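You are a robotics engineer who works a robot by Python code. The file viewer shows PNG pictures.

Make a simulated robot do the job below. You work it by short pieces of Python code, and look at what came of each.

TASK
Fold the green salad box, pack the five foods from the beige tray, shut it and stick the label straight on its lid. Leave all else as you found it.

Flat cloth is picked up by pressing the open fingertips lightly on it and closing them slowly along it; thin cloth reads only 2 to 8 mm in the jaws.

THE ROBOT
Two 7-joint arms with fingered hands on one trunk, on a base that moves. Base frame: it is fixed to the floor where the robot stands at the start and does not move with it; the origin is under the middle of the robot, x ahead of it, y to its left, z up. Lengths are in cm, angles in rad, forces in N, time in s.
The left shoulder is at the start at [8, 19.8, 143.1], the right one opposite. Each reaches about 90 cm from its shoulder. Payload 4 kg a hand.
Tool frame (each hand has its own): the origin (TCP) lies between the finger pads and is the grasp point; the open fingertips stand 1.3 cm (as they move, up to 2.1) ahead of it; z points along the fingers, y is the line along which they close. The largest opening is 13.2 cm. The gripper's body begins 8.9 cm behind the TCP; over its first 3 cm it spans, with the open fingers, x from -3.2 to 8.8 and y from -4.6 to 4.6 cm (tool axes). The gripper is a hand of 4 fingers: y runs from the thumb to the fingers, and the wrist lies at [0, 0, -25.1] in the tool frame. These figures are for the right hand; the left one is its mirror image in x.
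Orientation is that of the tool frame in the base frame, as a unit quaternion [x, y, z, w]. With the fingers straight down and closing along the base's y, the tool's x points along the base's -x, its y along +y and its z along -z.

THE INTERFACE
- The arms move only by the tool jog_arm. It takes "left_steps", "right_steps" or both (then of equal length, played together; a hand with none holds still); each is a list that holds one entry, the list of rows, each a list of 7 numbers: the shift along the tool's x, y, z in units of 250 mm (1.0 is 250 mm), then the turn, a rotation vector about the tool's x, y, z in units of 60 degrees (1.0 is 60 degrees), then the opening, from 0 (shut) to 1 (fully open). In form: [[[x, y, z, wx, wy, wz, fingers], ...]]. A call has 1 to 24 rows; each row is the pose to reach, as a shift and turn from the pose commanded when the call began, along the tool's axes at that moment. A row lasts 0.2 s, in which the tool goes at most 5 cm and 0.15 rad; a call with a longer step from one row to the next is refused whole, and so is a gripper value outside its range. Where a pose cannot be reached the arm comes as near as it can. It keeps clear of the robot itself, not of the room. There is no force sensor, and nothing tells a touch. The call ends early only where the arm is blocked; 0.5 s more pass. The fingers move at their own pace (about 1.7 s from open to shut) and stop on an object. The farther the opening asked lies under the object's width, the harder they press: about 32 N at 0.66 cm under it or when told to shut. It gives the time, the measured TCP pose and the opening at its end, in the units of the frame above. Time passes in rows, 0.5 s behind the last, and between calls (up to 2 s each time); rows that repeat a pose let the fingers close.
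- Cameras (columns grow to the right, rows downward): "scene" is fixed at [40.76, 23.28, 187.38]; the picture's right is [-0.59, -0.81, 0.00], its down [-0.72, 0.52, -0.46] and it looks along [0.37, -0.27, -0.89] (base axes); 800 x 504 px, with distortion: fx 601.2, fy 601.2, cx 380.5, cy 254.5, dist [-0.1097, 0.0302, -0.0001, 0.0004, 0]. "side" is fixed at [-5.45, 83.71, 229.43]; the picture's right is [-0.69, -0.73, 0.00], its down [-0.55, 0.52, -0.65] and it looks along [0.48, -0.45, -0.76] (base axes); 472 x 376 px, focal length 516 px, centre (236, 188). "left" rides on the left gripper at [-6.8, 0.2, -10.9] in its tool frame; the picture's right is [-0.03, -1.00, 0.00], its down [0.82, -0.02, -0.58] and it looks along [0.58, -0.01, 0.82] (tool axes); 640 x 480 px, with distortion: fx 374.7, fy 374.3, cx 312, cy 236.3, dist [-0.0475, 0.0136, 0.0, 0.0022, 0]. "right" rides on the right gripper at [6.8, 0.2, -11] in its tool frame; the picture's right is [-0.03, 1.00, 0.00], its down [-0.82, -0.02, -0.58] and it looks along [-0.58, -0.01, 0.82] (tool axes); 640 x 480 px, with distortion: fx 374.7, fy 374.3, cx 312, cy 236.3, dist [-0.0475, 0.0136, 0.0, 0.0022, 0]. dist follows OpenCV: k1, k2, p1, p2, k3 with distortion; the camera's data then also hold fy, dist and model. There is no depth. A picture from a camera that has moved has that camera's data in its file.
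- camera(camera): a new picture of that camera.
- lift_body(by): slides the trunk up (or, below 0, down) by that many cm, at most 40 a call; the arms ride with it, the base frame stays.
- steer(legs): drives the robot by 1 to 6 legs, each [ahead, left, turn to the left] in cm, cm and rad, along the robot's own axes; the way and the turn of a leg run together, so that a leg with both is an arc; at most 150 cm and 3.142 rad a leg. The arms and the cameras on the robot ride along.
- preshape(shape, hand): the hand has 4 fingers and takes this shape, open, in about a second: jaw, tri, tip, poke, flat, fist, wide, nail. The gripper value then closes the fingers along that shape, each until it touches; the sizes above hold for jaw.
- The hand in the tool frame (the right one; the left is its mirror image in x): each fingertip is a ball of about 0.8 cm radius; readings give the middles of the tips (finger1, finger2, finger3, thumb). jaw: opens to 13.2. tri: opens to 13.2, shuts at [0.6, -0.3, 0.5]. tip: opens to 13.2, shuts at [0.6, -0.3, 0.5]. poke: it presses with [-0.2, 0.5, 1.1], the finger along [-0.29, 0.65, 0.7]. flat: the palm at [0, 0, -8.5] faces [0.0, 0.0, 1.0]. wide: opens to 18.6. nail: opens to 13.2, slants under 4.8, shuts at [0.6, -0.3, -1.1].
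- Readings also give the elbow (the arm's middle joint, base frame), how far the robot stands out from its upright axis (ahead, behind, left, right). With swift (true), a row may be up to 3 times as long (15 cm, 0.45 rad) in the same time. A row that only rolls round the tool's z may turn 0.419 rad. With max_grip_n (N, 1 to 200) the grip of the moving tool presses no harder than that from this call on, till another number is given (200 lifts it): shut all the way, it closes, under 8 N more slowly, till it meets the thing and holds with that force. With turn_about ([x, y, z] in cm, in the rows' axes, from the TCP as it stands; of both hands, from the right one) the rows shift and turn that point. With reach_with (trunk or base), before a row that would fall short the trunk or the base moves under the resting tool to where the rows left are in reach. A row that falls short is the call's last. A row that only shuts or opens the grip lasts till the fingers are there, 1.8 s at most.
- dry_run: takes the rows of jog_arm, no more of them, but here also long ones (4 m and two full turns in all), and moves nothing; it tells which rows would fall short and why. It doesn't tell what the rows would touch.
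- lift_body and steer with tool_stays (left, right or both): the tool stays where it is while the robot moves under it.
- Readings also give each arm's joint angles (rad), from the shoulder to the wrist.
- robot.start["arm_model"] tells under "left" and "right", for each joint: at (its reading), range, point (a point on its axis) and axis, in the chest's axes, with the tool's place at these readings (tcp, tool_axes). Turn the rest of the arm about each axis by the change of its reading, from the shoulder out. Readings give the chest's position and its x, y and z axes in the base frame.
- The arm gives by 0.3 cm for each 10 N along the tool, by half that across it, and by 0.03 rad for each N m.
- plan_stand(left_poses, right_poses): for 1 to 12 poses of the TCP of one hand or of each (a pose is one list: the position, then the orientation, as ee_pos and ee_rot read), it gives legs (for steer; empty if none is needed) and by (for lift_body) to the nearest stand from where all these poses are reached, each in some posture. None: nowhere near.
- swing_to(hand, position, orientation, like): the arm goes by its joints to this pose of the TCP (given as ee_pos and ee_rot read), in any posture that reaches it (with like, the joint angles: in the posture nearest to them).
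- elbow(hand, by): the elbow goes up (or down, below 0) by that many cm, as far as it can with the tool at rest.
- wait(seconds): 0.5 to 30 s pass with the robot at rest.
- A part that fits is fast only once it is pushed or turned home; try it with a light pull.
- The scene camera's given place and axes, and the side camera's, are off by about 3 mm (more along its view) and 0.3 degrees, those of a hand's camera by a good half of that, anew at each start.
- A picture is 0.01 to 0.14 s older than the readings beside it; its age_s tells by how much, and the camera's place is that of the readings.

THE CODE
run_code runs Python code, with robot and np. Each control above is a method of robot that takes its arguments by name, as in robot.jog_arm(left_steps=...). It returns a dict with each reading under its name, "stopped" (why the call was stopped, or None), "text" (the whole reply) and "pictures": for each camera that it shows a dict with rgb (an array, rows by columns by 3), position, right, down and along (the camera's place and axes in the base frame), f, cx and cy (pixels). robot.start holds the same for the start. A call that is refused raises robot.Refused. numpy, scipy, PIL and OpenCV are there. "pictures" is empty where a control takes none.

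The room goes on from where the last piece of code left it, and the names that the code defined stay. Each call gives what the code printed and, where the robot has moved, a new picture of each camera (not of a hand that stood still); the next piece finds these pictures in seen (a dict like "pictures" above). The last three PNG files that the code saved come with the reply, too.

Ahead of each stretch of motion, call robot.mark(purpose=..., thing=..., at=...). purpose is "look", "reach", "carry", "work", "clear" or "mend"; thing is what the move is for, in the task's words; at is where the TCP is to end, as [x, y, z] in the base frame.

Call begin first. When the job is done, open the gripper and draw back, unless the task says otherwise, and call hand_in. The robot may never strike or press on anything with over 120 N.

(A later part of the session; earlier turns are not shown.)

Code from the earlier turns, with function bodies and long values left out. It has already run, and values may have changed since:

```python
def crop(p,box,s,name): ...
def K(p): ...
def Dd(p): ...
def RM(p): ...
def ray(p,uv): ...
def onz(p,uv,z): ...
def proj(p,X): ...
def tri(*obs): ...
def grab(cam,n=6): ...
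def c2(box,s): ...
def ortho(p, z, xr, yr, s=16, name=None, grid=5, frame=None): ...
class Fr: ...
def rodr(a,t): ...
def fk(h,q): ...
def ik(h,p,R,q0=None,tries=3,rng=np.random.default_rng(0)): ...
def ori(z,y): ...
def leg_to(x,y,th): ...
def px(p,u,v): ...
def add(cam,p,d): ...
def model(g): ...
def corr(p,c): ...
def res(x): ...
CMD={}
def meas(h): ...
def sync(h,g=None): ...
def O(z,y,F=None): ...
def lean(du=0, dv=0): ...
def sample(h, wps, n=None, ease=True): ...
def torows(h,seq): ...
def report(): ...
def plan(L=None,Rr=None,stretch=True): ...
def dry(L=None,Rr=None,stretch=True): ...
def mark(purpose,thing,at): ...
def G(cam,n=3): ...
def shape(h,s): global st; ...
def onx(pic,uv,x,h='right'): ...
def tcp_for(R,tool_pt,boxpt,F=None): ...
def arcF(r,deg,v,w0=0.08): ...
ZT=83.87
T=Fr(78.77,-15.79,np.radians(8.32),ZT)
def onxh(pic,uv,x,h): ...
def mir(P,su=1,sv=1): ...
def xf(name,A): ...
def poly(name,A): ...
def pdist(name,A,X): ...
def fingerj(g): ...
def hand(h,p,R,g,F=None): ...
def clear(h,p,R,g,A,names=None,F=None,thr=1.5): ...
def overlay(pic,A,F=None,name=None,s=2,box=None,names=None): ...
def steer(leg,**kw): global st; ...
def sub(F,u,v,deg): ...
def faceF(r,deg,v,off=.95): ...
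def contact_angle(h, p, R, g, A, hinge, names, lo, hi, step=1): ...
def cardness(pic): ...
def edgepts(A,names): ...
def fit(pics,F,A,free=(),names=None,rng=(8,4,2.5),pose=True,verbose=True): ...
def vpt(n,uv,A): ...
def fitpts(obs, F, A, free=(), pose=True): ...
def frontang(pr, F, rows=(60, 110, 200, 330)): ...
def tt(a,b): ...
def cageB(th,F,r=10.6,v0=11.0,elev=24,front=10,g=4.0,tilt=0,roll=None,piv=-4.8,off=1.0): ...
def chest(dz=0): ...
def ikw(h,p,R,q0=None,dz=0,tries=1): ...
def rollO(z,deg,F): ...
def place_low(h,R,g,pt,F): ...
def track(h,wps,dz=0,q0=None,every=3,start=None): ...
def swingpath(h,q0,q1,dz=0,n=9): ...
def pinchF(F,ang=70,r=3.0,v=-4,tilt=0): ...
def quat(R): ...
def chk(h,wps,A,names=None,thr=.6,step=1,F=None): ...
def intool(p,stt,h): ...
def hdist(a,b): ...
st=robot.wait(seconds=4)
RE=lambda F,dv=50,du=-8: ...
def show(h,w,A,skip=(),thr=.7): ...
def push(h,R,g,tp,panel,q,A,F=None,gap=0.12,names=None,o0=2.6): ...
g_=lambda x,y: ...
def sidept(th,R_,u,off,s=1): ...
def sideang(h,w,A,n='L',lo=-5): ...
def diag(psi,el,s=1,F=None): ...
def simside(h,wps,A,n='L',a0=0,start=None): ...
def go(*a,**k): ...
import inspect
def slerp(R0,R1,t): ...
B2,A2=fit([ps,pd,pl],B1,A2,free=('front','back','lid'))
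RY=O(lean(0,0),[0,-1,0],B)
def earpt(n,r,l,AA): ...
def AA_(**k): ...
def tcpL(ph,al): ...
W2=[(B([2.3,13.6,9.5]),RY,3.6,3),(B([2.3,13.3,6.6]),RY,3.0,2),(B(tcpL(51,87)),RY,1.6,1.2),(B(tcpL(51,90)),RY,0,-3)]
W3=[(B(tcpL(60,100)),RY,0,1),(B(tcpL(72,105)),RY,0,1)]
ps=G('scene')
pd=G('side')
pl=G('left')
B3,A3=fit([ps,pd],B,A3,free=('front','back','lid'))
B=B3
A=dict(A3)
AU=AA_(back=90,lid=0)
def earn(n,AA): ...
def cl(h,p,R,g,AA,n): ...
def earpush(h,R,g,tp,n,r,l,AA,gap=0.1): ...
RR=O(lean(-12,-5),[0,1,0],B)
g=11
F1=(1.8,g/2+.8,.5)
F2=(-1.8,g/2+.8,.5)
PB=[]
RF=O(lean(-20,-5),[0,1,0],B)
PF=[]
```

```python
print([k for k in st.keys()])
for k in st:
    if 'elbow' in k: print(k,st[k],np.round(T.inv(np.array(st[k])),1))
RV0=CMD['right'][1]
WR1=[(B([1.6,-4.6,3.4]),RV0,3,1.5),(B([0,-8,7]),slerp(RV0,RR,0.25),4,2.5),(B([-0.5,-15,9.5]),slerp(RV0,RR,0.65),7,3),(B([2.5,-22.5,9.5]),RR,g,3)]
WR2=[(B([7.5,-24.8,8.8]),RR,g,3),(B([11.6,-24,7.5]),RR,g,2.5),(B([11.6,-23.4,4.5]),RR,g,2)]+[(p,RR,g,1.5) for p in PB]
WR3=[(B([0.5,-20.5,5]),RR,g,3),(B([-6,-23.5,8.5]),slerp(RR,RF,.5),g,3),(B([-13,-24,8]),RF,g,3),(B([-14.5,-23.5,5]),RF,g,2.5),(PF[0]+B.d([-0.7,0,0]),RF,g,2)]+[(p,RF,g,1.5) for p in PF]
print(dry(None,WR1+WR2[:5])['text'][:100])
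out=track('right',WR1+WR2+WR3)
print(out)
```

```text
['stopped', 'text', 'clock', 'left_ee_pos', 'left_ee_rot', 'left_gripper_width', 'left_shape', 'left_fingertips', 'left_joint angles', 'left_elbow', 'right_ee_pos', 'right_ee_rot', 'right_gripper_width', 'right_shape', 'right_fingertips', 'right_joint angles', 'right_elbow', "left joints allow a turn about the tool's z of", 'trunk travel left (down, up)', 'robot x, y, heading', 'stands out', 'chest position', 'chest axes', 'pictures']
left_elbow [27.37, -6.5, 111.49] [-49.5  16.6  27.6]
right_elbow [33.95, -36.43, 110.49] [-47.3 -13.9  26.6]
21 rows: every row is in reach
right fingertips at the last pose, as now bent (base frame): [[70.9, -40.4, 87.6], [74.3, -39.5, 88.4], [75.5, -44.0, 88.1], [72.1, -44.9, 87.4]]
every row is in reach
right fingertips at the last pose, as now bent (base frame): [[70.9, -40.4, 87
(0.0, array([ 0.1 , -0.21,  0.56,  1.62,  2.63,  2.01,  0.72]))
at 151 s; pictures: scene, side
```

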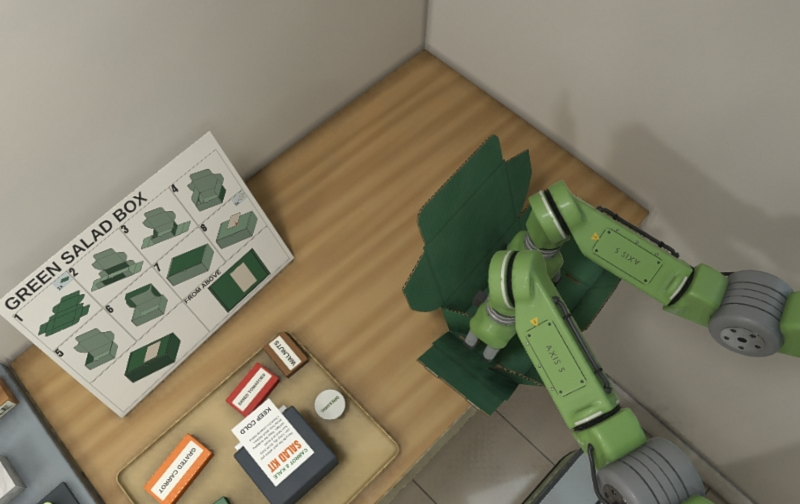

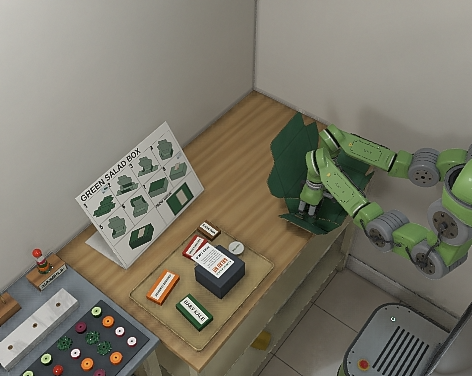

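```python
WL=[(B([0.75,10.25,3.0]),RY,0,-2),(B([0.4,10.25,2.0]),RY,0,-2),(B([0.25,10.25,0.7]),RY,0,-2)]
mark('reach','right ears of the box',WR1[-1][0])
go(WL,WR1,stretch=False)
ps=G('scene'); pd=G('side'); pl=G('left'); pr=G('right')
A3=AA_(back=88,lid=0,earBL=106)
B3,A3=fit([ps,pd,pr],B,A3,free=('front','back','lid'))
overlay(ps,A3,B3,'a.png',2,(300,100,700,430))
overlay(pr,A3,B3,'b.png',2)
overlay(pl,A3,B3,'c.png',1)
```

```text
left tcp [ 0.28 10.18  1.9 ] err [ 0.03 -0.07  1.2 ] rot [ 0.3 -0.7 -0.1] w 0.0 q [-0.31  0.01  0.85  0.83  0.69 -2.06 -0.46]
   tips [[-1.5, 9.65, 1.4], [2.12, 9.63, 1.53], [2.11, 10.82, 1.54], [-1.56, 10.53, 1.49]]
right tcp [  2.24 -22.41   9.74] err [-0.26  0.09  0.24] rot [ 0.1  0.  -0.1] w 10.89 q [0.21 0.13 0.59 1.26 2.47 2.28 0.47]
   tips [[0.56, -16.14, 9.28], [4.0, -16.12, 10.0], [4.16, -28.51, 9.13], [0.69, -28.61, 8.37]]
clock 155.5 stopped None trunk [-77.2, 6.8]
fit [-0.2  -0.28 -1.42 62.35 89.27  0.96] n [214, 238, 51] med 0.115
at 155 s; pictures: scene, right, left, side, a.png, b.png, c.png
```

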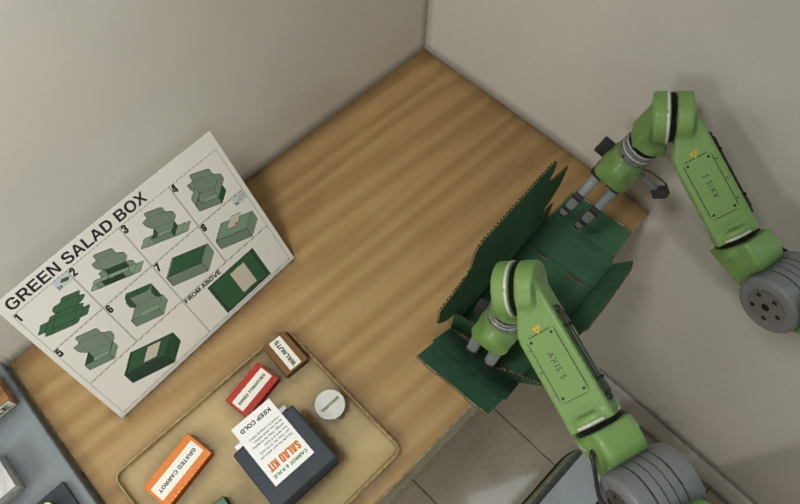

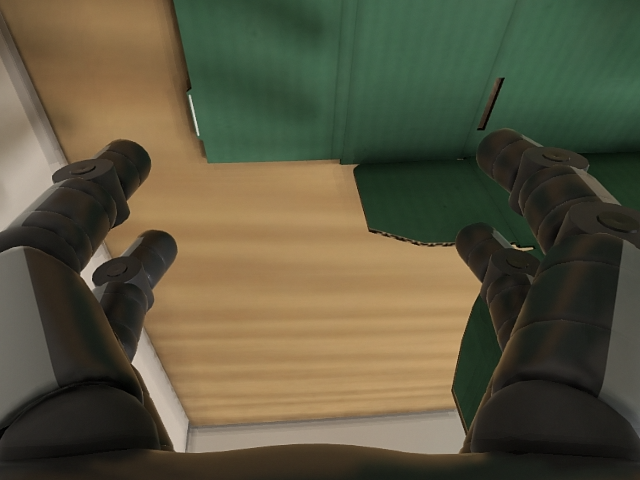

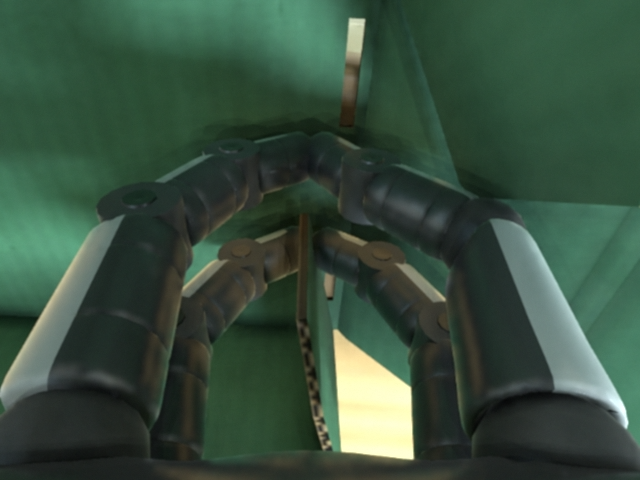

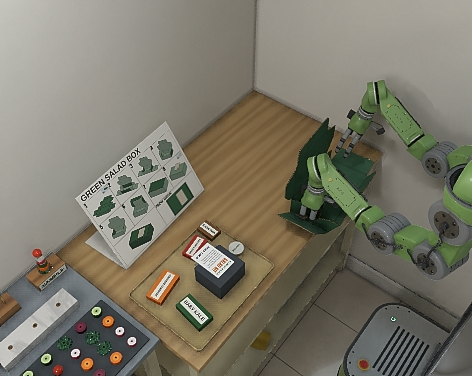

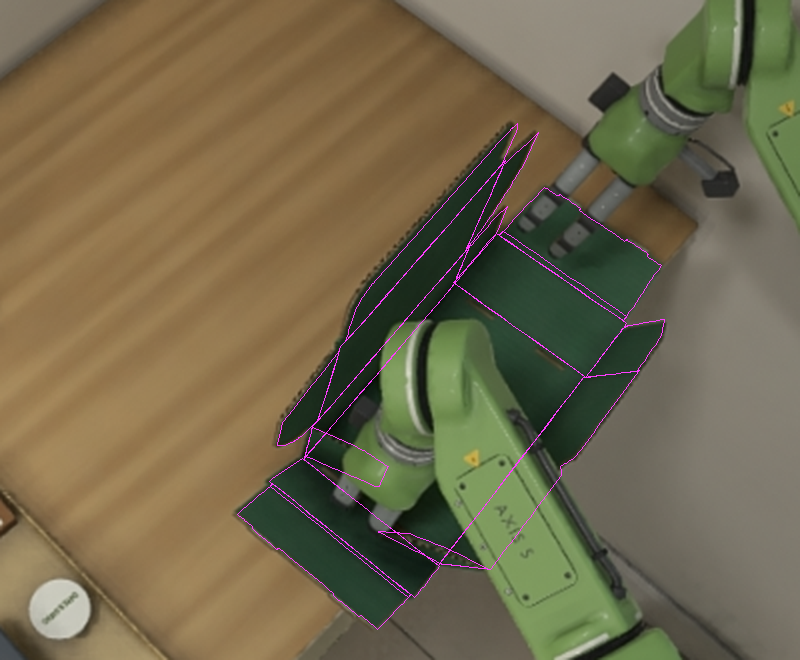

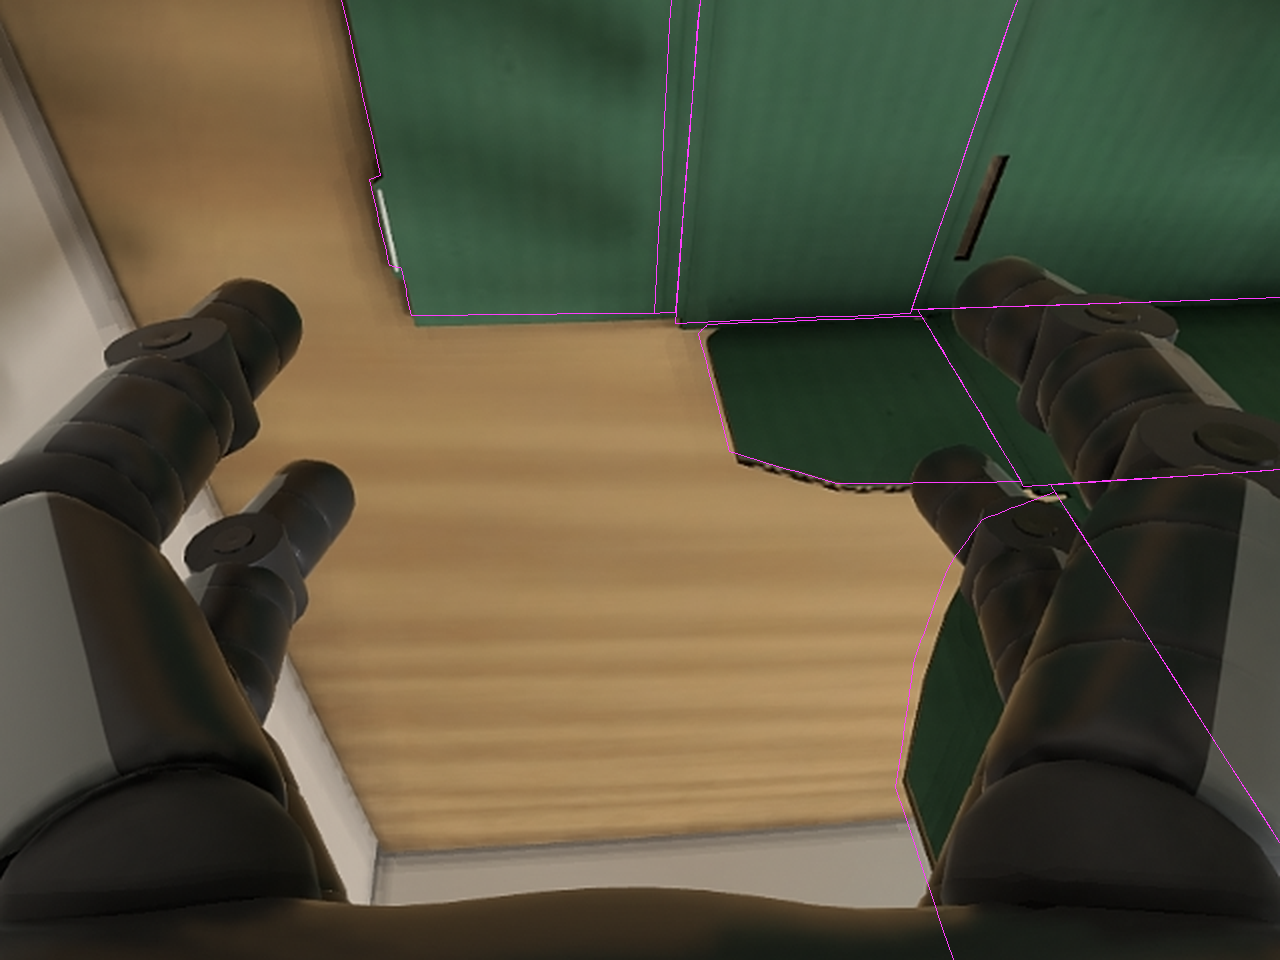

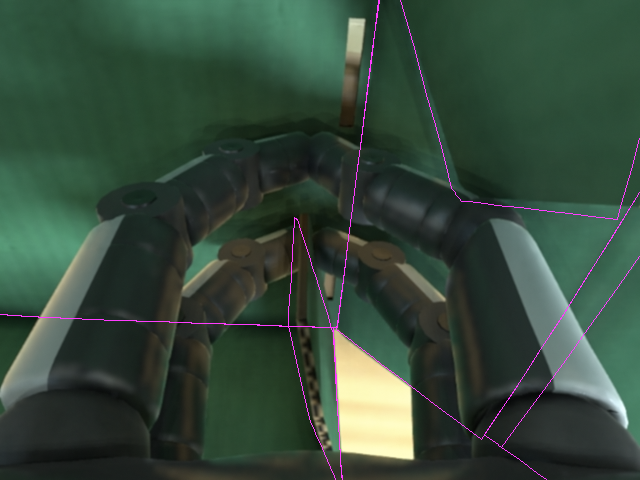

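```python
B=B3; A=dict(A3); A['earBL']=103
RR=O(lean(-12,-5),[0,1,0],B)
PB=[]
for al,tp,l in [(0,F1,5.2),(25,F1,5.2),(50,F1,5.2),(75,F1,5.4),(92,F1,6.2),(112,F2,4.5),(134,F2,5.1)]:
    a=AA_(earBR=al)
    p,o=earpush('right',RR,g,tp,'earBR',4,l,a)
    PB.append(p)
WR2=[(B([7.5,-24.8,8.8]),RR,g,3),(B([11.6,-24,7.5]),RR,g,2.5),(B([11.6,-23.4,4.5]),RR,g,2)]+[(p,RR,g,1.6) for p in PB]
chk('right',WR2[:3],A)
mark('work','rear-right ear of the box',PB[-1])
go(None,WR2)
ps=G('scene'); pd=G('side'); pr=G('right')
A3=AA_(earBR=134)
B3,A3=fit([ps,pd],B,A3,free=('front','back','lid'))
overlay(ps,A3,B3,'a.png',2,(300,100,700,430))
overlay(pr,A3,B3,'b.png',2)
```

```text
0 [  5.8 -23.7   9.1] {'dustR': (0.33, 'F1.2')}
2 [ 10.5 -24.2   7.8] {'earBR': (0.59, 'F3.0')}
left tcp [ 0.23 10.46  1.9 ] err [ 0.04 -0.08  1.2 ] rot [ 0.3 -0.7 -0.1] w 0.0 q [-0.31  0.01  0.85  0.83  0.69 -2.06 -0.46]
   tips [[-1.54, 9.89, 1.4], [2.08, 9.96, 1.53], [2.04, 11.15, 1.54], [-1.62, 10.77, 1.49]]
right tcp [  1.52 -15.23   3.77] err [0.06 0.08 0.03] rot [-0.2  0.  -0. ] w 10.88 q [0.06 0.04 0.48 1.35 2.56 2.07 0.74]
   tips [[-0.23, -8.86, 3.37], [3.26, -8.98, 4.18], [3.46, -21.33, 3.2], [-0.01, -21.44, 2.43]]
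clock 159.0 stopped None trunk [-77.2, 6.8]
fit [-0.1  -0.11 -0.39 62.73 87.57  3.23] n [227, 227] med 0.119
at 159 s; pictures: scene, right, side, a.png, b.png
```

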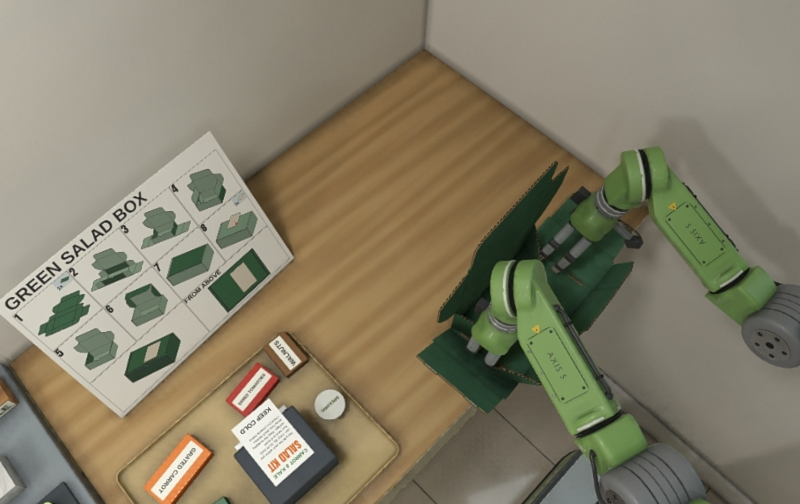

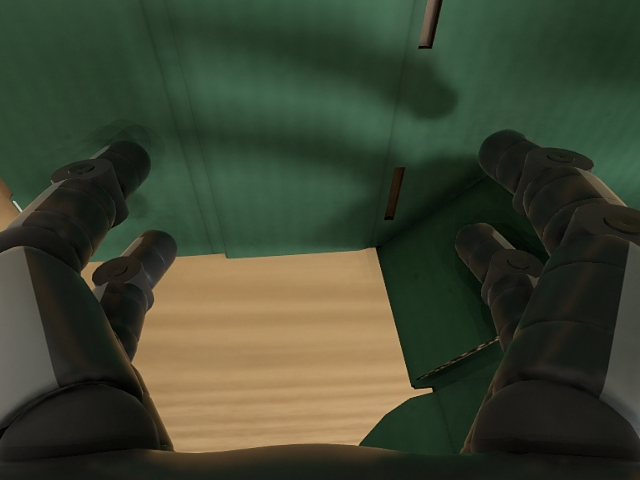

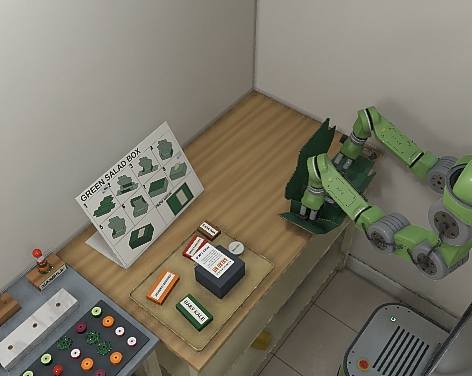

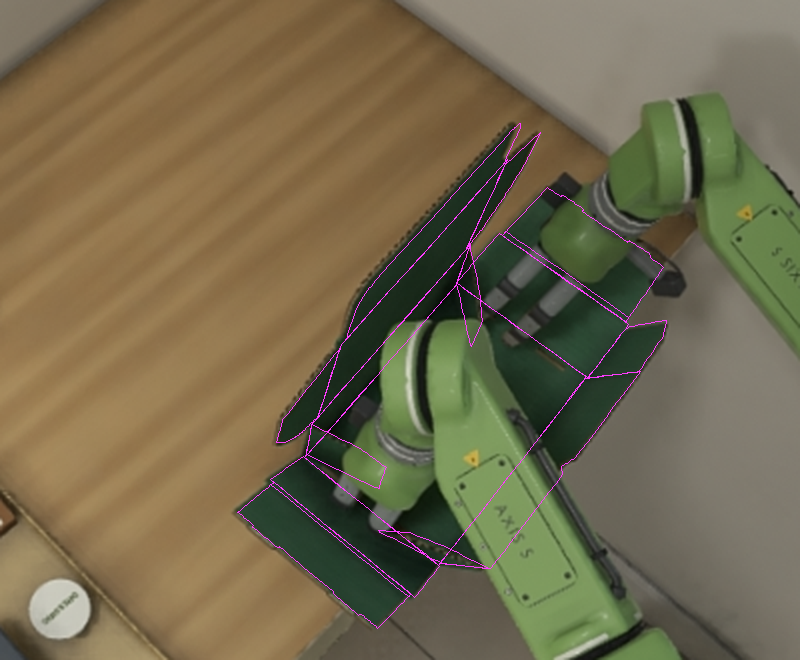

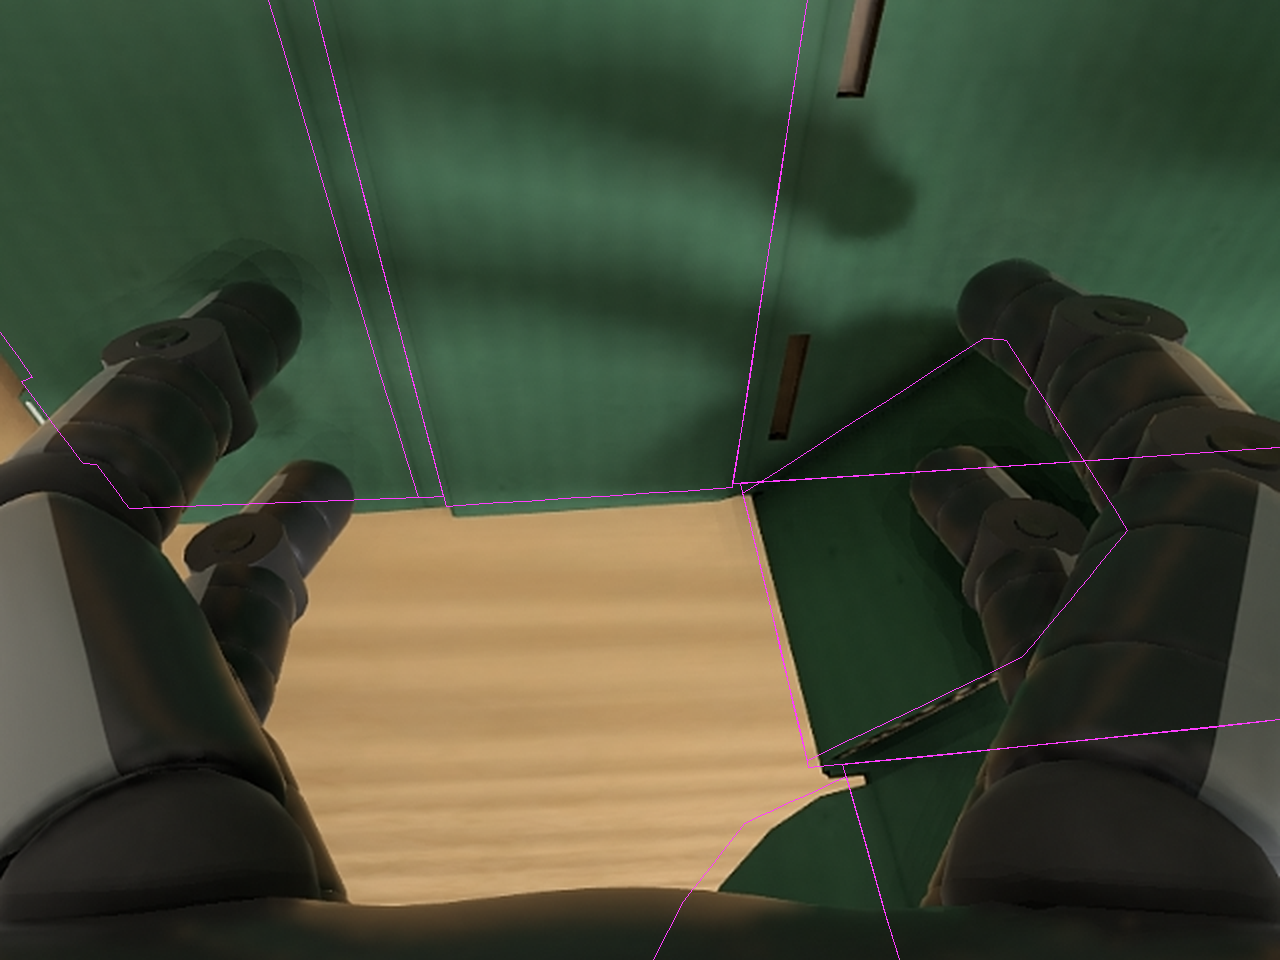

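```python
B=B3; A=dict(A3); A.update(back=88.5,lid=1.5,earBR=70,front=62.6)
RF=O(lean(-20,-3),[0,1,0],B)
PF=[]
for al,tp,l,fr in [(0,F2,5.2,62.6),(20,F2,5.2,68),(48,F2,5.2,70),(75,F2,5.4,68),(92,F2,6.1,63),(112,F1,4.5,60),(134,F1,5.1,56)]:
    a=AA_(earFR=al,front=fr)
    p,o=earpush('right',RF,g,tp,'earFR',3.6,l,a)
    PF.append(p); print(al,np.round(B.inv(p),2),clear('right',p,RF,g,a,thr=1.0))
WR3=[(B([0.3,-20.5,5]),RR,g,3),(B([-6,-23.5,8.5]),slerp(RR,RF,.5),g,3),(B([-13,-24,8.3]),RF,g,3),(B([-15,-23.6,5.5]),RF,g,2.5),(PF[0]+B.d([-0.6,0,0]),RF,g,2)]+[(p,RF,g,1.6) for p in PF[1:]]
chk('right',WR3[:5],A)
print(track('right',WR3))
print(dry(None,WR3)['text'][:100])
```

```text
0 [-12.36 -23.32   2.13] {'earFR': (0.12, 'F1.6')}
20 [-10.01 -23.4    3.26] {'earFR': (0.1, 'F2.0')}
48 [ -7.59 -22.4    4.12] {'earFR': (0.12, 'F2.0')}
75 [ -6.08 -20.57   4.85] {'earFR': (0.12, 'F2.0')}
92 [ -5.47 -19.1    5.66] {'earFR': (0.12, 'F2.0')}
112 [ -3.79 -17.36   6.28] {'earFR': (0.1, 'F3.0')}
134 [ -4.32 -15.29   6.32] {'earFR': (0.1, 'F3.0')}
1 [  0.3 -20.4   5. ] {'earBR': (-0.73, 'F2.6')}
(0.0, array([ 0.07, -0.26,  0.55,  1.7 ,  2.57,  2.02,  0.76]))
20 rows: every row is in reach
right fingertips at the last pose, as now bent (base frame): [[55.1, -32.0, 89.5], [58.4, -31.4, 90.7], [61.3, -43.5, 90.1], [58.0, -44.3, 88.9]]
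every row is in reach
right fingertips at the last pose, as now bent (base frame): [[55.1, -32.0, 89
at 159 s; pictures: scene, side
```

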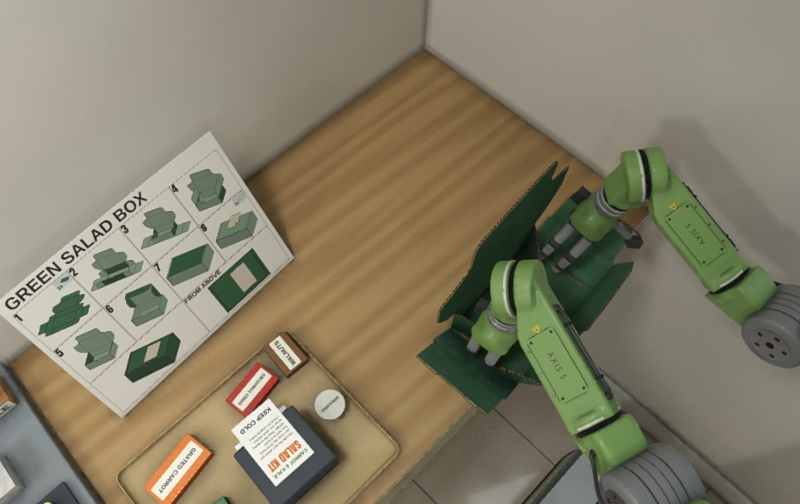

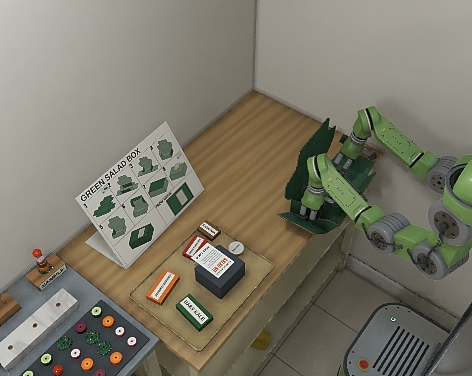

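```python
PF=[]
for al,tp,r,l,fr in [(0,F2,3.6,5.2,62.6),(20,F2,3.6,5.2,68),(48,F2,3.6,5.2,70),(75,F2,3.3,5.4,68),(92,F2,3.0,6.1,63),(112,F1,2.8,4.5,61),(134,F1,2.8,5.1,57)]:
    a=AA_(earFR=al,front=fr)
    p,o=earpush('right',RF,g,tp,'earFR',r,l,a)
    PF.append(p)
WR3=[(B([0.3,-21.6,5]),RR,g,3),(B([-6,-23.5,8.5]),slerp(RR,RF,.5),g,3),(B([-13,-24,8.3]),RF,g,3),(B([-15,-23.6,5.5]),RF,g,2.5),(PF[0]+B.d([-0.6,0,0]),RF,g,2)]+[(p,RF,g,1.6) for p in PF[1:]]
mark('work','front-right ear of the box',PF[-1])
go(None,WR3)
ps=G('scene'); pd=G('side'); pr=G('right')
A3=AA_(earFR=134,front=58)
B3,A3=fit([ps,pd],B,A3,free=('front','back','lid'))
overlay(ps,A3,B3,'a.png',2,(300,100,700,430))
overlay(pr,A3,B3,'b.png',2)
```

```text
left tcp [ 0.27 10.55  1.9 ] err [ 0.06 -0.1   1.2 ] rot [ 0.2 -0.7 -0.1] w 0.0 q [-0.31  0.01  0.85  0.82  0.69 -2.06 -0.46]
   tips [[-1.49, 9.96, 1.4], [2.12, 10.06, 1.53], [2.07, 11.25, 1.53], [-1.61, 10.89, 1.58]]
right tcp [ -4.11 -15.12   5.57] err [-0.34  0.19 -0.06] rot [-0.2 -0.2 -0.2] w 11.01 q [ 0.07 -0.26  0.52  1.7   2.58  2.    0.78]
   tips [[-5.7, -8.74, 4.71], [-2.33, -8.79, 6.04], [-2.21, -21.25, 5.48], [-5.53, -21.35, 4.24]]
clock 163.5 stopped None trunk [-77.2, 6.8]
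fit [-0.09  0.13  0.25 66.76 86.68  4.09] n [205, 212] med 0.143
at 163 s; pictures: scene, right, side, a.png, b.png
```

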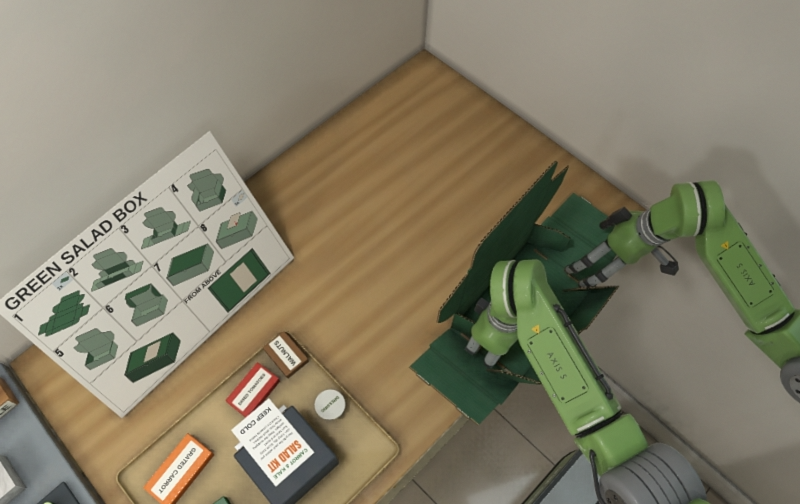

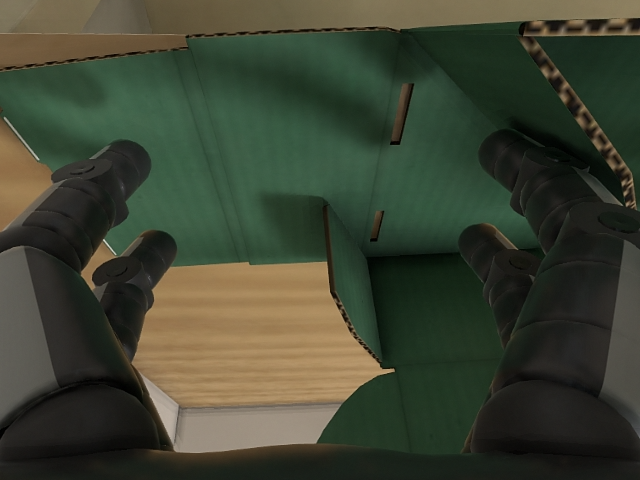

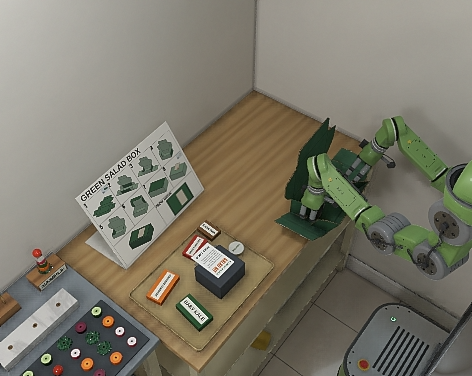

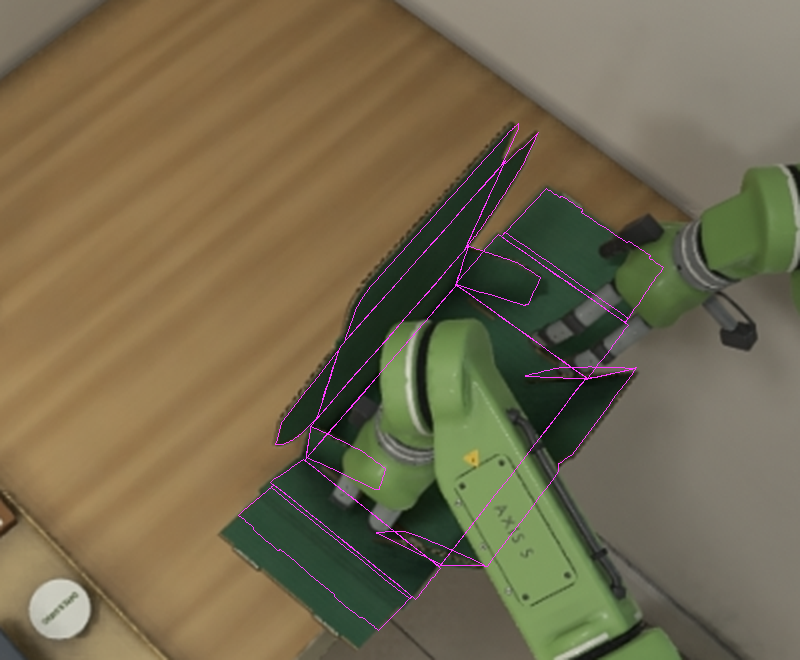

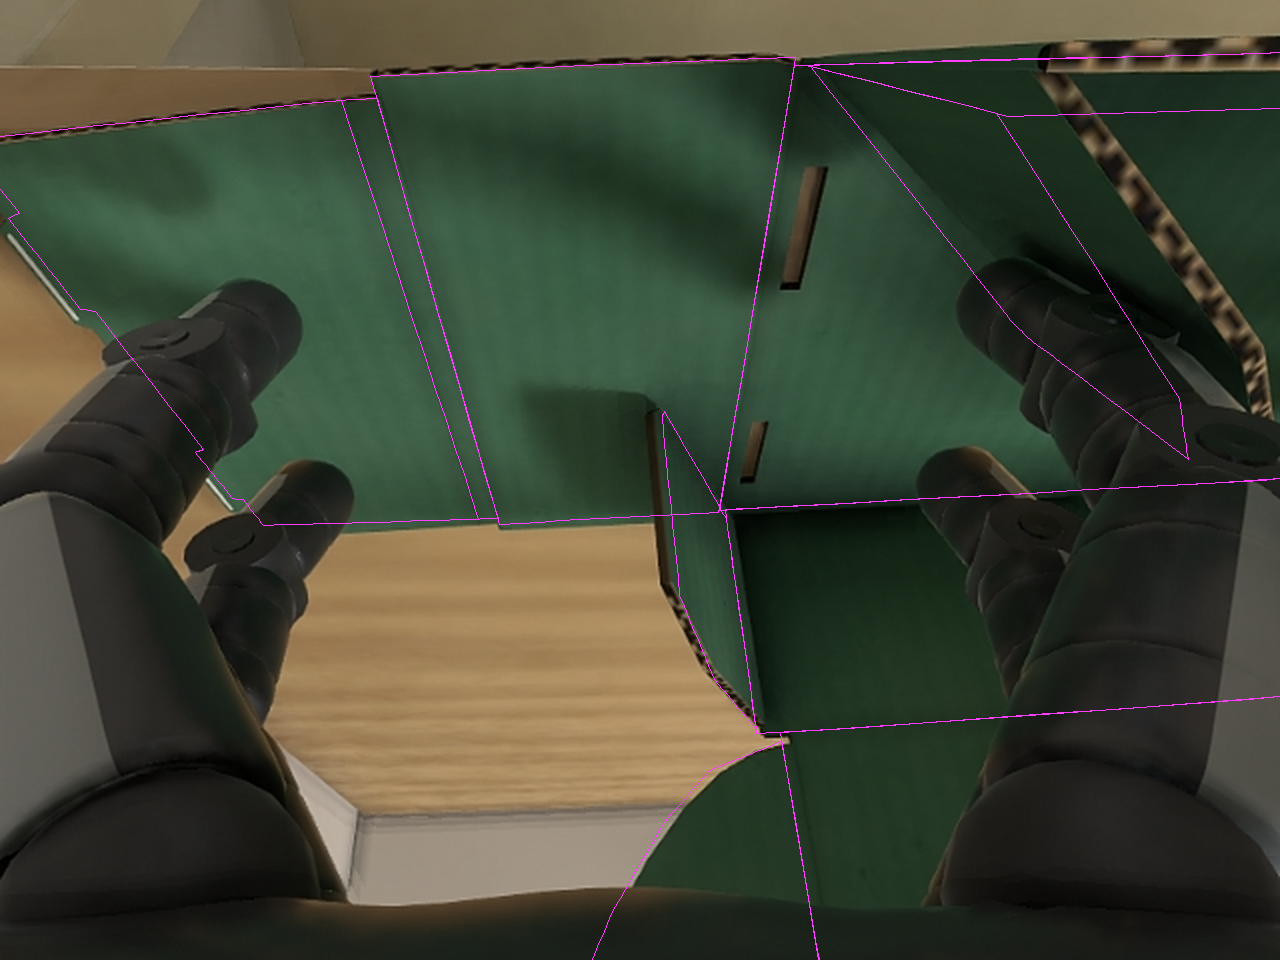

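```python
B=B3; A=dict(A3); A.update(back=88.5,lid=1.5,earBR=68,front=61,outL=35,earFR=70)
RQ=O(lean(0,0),[0,1,0],B)
def at(R,tp,P): return B(np.array(P)-(B.R.T@R)@np.array(tp))
R1=slerp(RF,RQ,.3); R2=slerp(RF,RQ,.65)
WR4=[(at(R1,F1,[-3.8,-9.5,5.7]),R1,g,1.2),(at(R2,F1,[-1.5,-9.7,6.7]),R2,g,1.2),(B([-0.3,-13.8,6.4]),RQ,7.5,1.2),(B([-0.7,-12.9,4.7]),RQ,5,1.2)]
for w in WR4: print(np.round(B.inv(w[0]),2),clear('right',w[0],w[1],w[2],A))
print(dry(None,WR4)['text'][:40])
mark('reach','right ears of the box',WR4[-1][0])
go(None,WR4)
ps=G('scene'); pd=G('side'); pr=G('right')
B3,A3=fit([ps,pd],B,A,free=('front','back','lid'))
overlay(ps,A3,B3,'a.png',2,(300,100,700,430))
overlay(pr,A3,B3,'b.png',2)
```

```text
[ -2.13 -15.82   6.41] {}
[  0.24 -16.01   7.31] {}
[ -0.3 -13.8   6.4] {}
[ -0.7 -12.9   4.7] {'earFR': (1.08, 'T3.0'), 'earBR': (0.82, 'T3.0')}
8 rows: every row is in reach
right fingertips at the last pose, as now bent (base frame): [[57.9, -28.9, 88.2], [61.4, -28.1, 88.2], [64.1, -40.3, 88.2], [60.6, -41.2, 88.2]]
every row is in reach
right fingertips a
left tcp [ 0.4  10.42  1.9 ] err [ 0.05 -0.1   1.2 ] rot [ 0.2 -0.7 -0.1] w 0.0 q [-0.31  0.01  0.85  0.83  0.69 -2.06 -0.46]
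   tips [[-1.36, 9.84, 1.4], [2.26, 9.92, 1.53], [2.21, 11.11, 1.53], [-1.47, 10.77, 1.58]]
right tcp [ -0.71 -12.58   4.82] err [-0.01  0.32  0.12] rot [ 0.  0. -0.] w 5.53 q [-0.06  0.08  0.58  1.22  2.23  2.4   0.64]
   tips [[-2.5, -9.14, 4.36], [1.11, -9.15, 4.36], [1.14, -15.96, 4.39], [-2.52, -16.22, 4.44]]
clock 165.6 stopped None trunk [-77.2, 6.8]
fit [ 0.22 -0.25 -0.04 64.08 88.22  2.56] n [221, 239] med 0.112
at 166 s; pictures: scene, right, side, a.png, b.png
```

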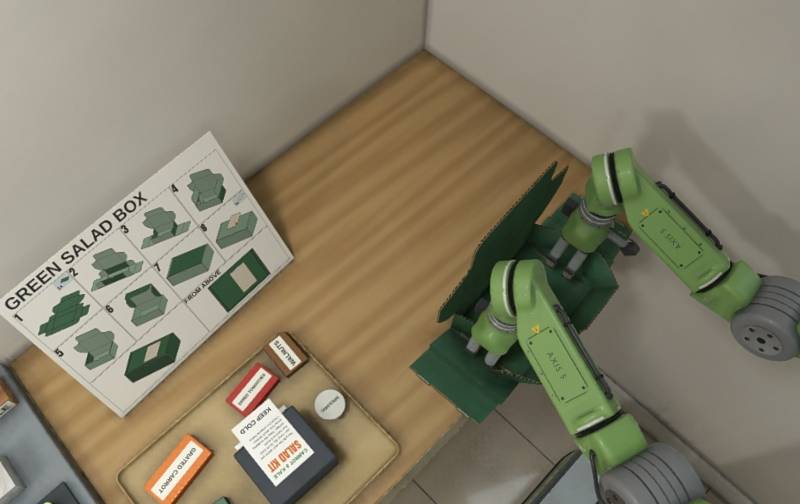

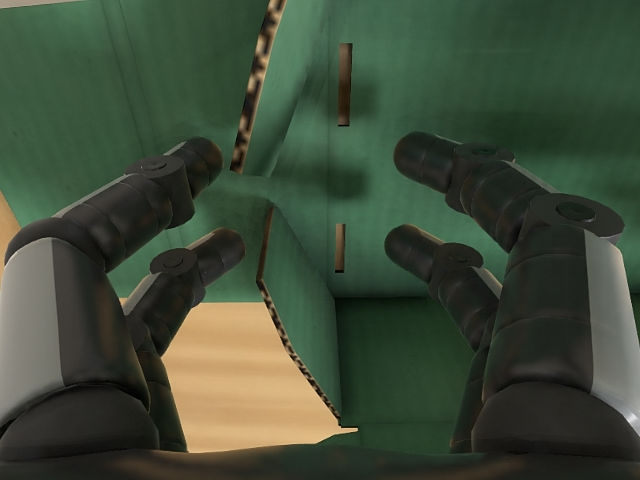

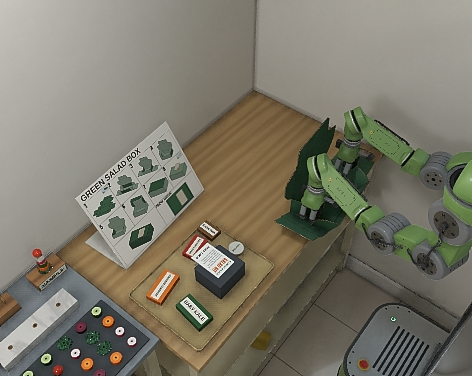

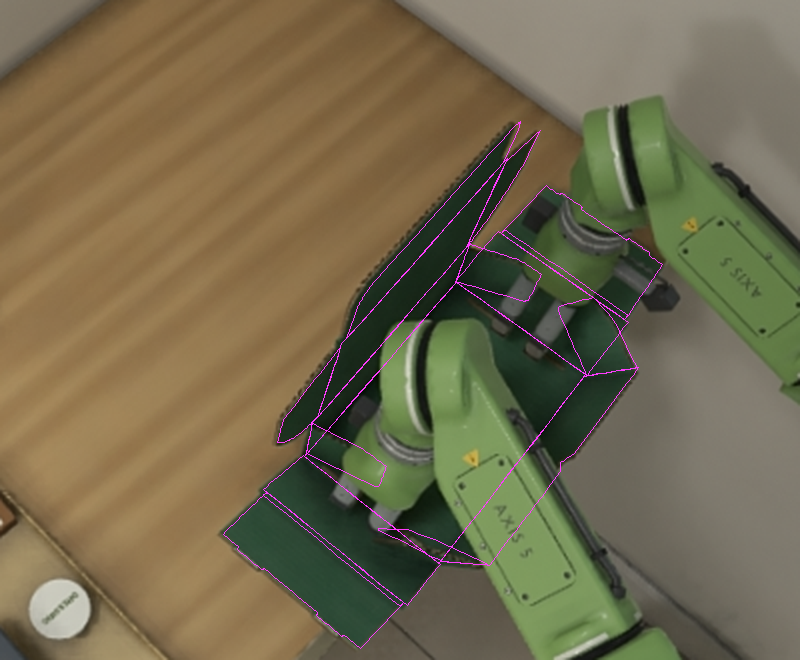

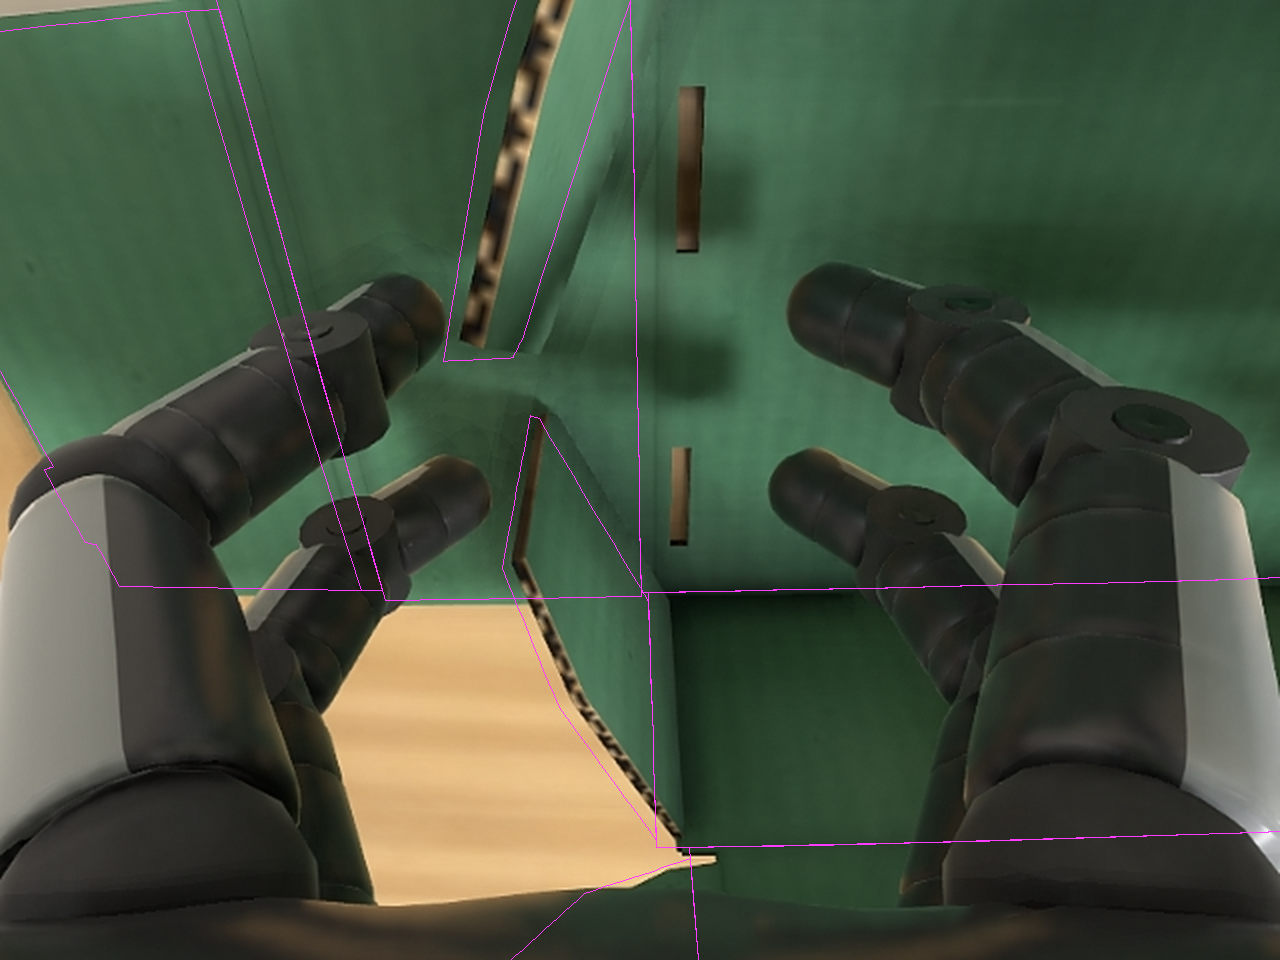

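```python
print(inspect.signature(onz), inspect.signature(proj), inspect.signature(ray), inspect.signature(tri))
for nm,px in [('fs1',(680,87)),('fs2',(704,87)),('fs3',(677,251)),('fs4',(699,252)),('rs1',(673,448)),('rs2',(691,448)),('rs3',(670,545)),('rs4',(687,545)),('corner',(668,592)),('backedge',(1000,585)),('sidecrease',(657,300)),('sidecrease',(657,60)),('outRedge',(450,604))]:
    try:
        P=onz(pr,(px[0]/2-0.25,px[1]/2-0.25),ZT+0.2)
    except Exception as e:
        P=onz(pr,px[0]/2-0.25,px[1]/2-0.25,ZT+0.2)
    print(nm,np.round(B3.inv(P),2))
crop(pr,(200,0,380,440),3,'a.png')
```

```text
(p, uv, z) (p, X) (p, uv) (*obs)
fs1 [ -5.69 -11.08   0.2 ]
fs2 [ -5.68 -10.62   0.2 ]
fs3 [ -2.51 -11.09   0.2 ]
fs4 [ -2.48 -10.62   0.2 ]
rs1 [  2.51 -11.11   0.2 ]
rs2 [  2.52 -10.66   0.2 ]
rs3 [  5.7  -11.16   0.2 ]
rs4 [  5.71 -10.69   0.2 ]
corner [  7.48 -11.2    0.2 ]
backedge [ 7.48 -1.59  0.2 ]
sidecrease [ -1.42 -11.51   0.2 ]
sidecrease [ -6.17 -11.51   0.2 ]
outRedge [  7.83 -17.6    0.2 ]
at 166 s; pictures: a.png
```

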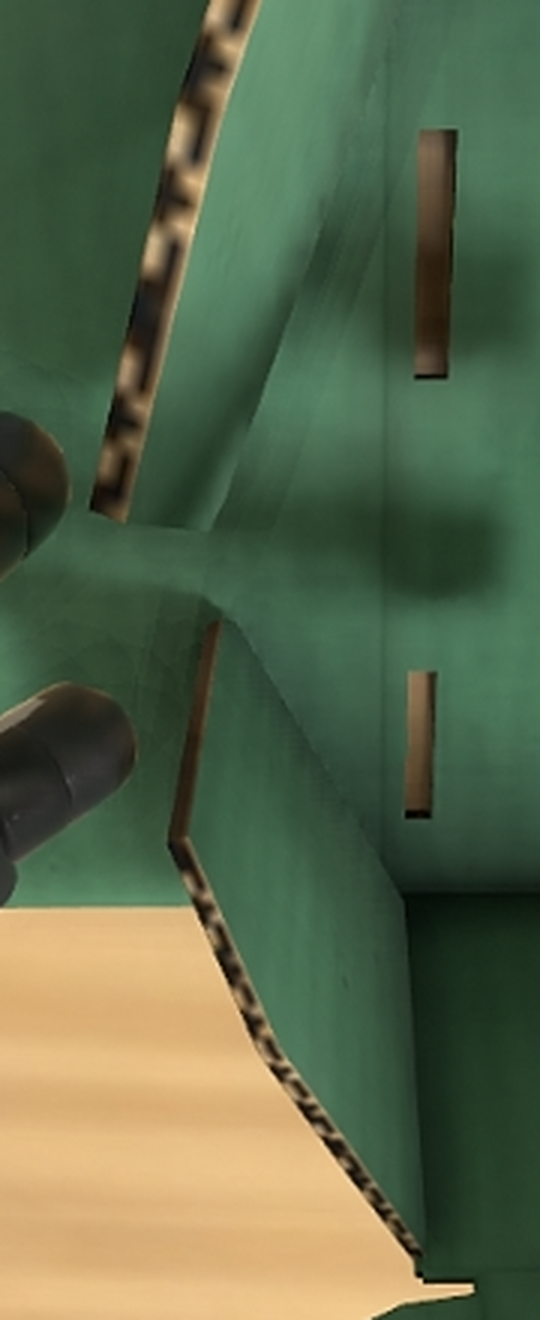

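```python
from scipy.optimize import least_squares
pl=G('left')
for nm,px in [('fs',(349,18)),('fs',(365,19)),('fs',(341,126)),('fs',(355,126)),('crease',(372,80)),('back',(150,322))]:
    print(nm,np.round(B3.inv(onz(pl,px,ZT+0.2)),2))
def myfit(obs,F,A0,free,pose=True,pri=None):
    def mk(x):
        FF=sub(F,x[0],x[1],x[2]) if pose else F
        a=dict(A0)
        for i,k in enumerate(free): a[k]=x[3+i]
        return FF,a
    def res(x):
        FF,a=mk(x); r=[]
        for p,n,uv,px in obs:
            r+=list(np.array(proj(p,FF(np.array(vpt(n,uv,a))))).ravel()-np.array(px))
        r+=list(x[:3]*[.5,.5,.5])
        r+=[(x[3+i]-A0.get(k,0))*(pri or 0.05) for i,k in enumerate(free)]
        return np.array(r)
    s=least_squares(res,np.r_[0,0,0,[A0.get(k,0) for k in free]])
    print(np.round(s.x,2),np.round(s.fun[:2*len(obs)],1))
    return mk(s.x)
print(vpt('base',(0,0),A))
c=lambda x,y:(200+x/3-.33,y/3-.33)
obs=[(pr,'base',(-5.7,-11.4),c(438,130)),(pr,'base',(-2.5,-11.4),c(431,379)),(pr,'base',(2.5,-11.4),c(423,672)),(pr,'base',(5.7,-11.4),c(418,819)),
 (pr,'earFR',(-13.3,-18.95),c(110,515)),(pr,'earFR',(-7.9,-18.6),c(215,525)),(pr,'earBR',(13.3,-18.95),c(178,842)),(pr,'earBR',(8.3,-18.95),c(212,622)),(pr,'earBR',(14.6,-16.5),c(262,1055)),(pr,'earBR',(14.9,-11.8),c(420,1265))]
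B4,A4=myfit(obs,B3,A3,['front','back','earFR','earBR'])
for n,r,l in [('earFR',.35,6.8),('earFR',.75,7.15),('earFR',5.75,7.15),('earBR',.75,7.15),('earBR',4,7.15)]:
    a=dict(A4); a[n]=90
    print(n,r,l,np.round(earpt(n,r,l,A4),2),np.round(earpt(n,r,l,a),2))
print(np.round(B4.inv(meas('right')[0]),2))
```

```text
fs [-5.7  11.42  0.2 ]
fs [-5.7  11.87  0.2 ]
fs [-2.54 11.49  0.2 ]
fs [-2.56 11.95  0.2 ]
crease [-4.04 12.31  0.2 ]
back [7.54 3.14 0.2 ]
[0.  0.  0.1]
[ 0.1   0.5  -0.01 61.71 89.57 69.45 65.99] [-1.5  2.5 -0.9  1.  -0.4  0.5  0.2 -0.2  0.9  0.1  0.1 -4.6 -0.6  1.1  0.5  1.6  1.4 -0.8 -0.4 -2.7]
earFR 0.35 6.8 [ -2.11 -14.19   3.43] [ -1.73 -11.8    3.63]
earFR 0.75 7.15 [ -2.01 -14.31   3.93] [ -1.61 -11.8    4.15]
earFR 5.75 7.15 [ -4.38 -14.31   8.34] [ -3.98 -11.8    8.55]
earBR 0.75 7.15 [  1.02 -14.71   0.9 ] [  0.41 -11.8    0.9 ]
earBR 4 7.15 [  1.05 -14.71   4.15] [  0.43 -11.8    4.15]
[ -1.02 -12.82   4.82]
at 166 s; pictures: none, as the robot has not moved
```

```python
B=sub(B3,0.05,0.45,0); A=dict(A4); A['lid']=1.5
RQ=O(lean(0,0),[0,1,0],B)
WR5=[(B([-0.55,-12.2,4.6]),RQ,2.0,-2),(B([-0.55,-11.9,4.55]),RQ,0,-4)]
mark('reach','right ears of the box',WR5[-1][0])
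go(None,WR5)
pr=G('right')
A3=AA_(earFR=90,earBR=90)
overlay(pr,A3,B,'b.png',2)
```

```text
left tcp [ 0.13 10.22  1.9 ] err [ 0.05 -0.1   1.2 ] rot [ 0.3 -0.7 -0.1] w 0.0 q [-0.31  0.    0.85  0.83  0.69 -2.06 -0.46]
   tips [[-1.63, 9.64, 1.4], [1.98, 9.73, 1.53], [1.94, 10.91, 1.54], [-1.8, 10.63, 1.47]]
right tcp [ -0.64 -11.82   4.52] err [-0.09  0.08 -0.03] rot [0. 0. 0.] w 1.63 q [-0.08  0.1   0.56  1.21  2.25  2.38  0.68]
   tips [[-2.5, -11.32, 4.53], [1.17, -11.26, 4.5], [1.12, -12.5, 4.5], [-2.5, -12.64, 4.42]]
clock 167.4 stopped None trunk [-77.2, 6.8]
at 167 s; pictures: scene, right, side, b.png
```

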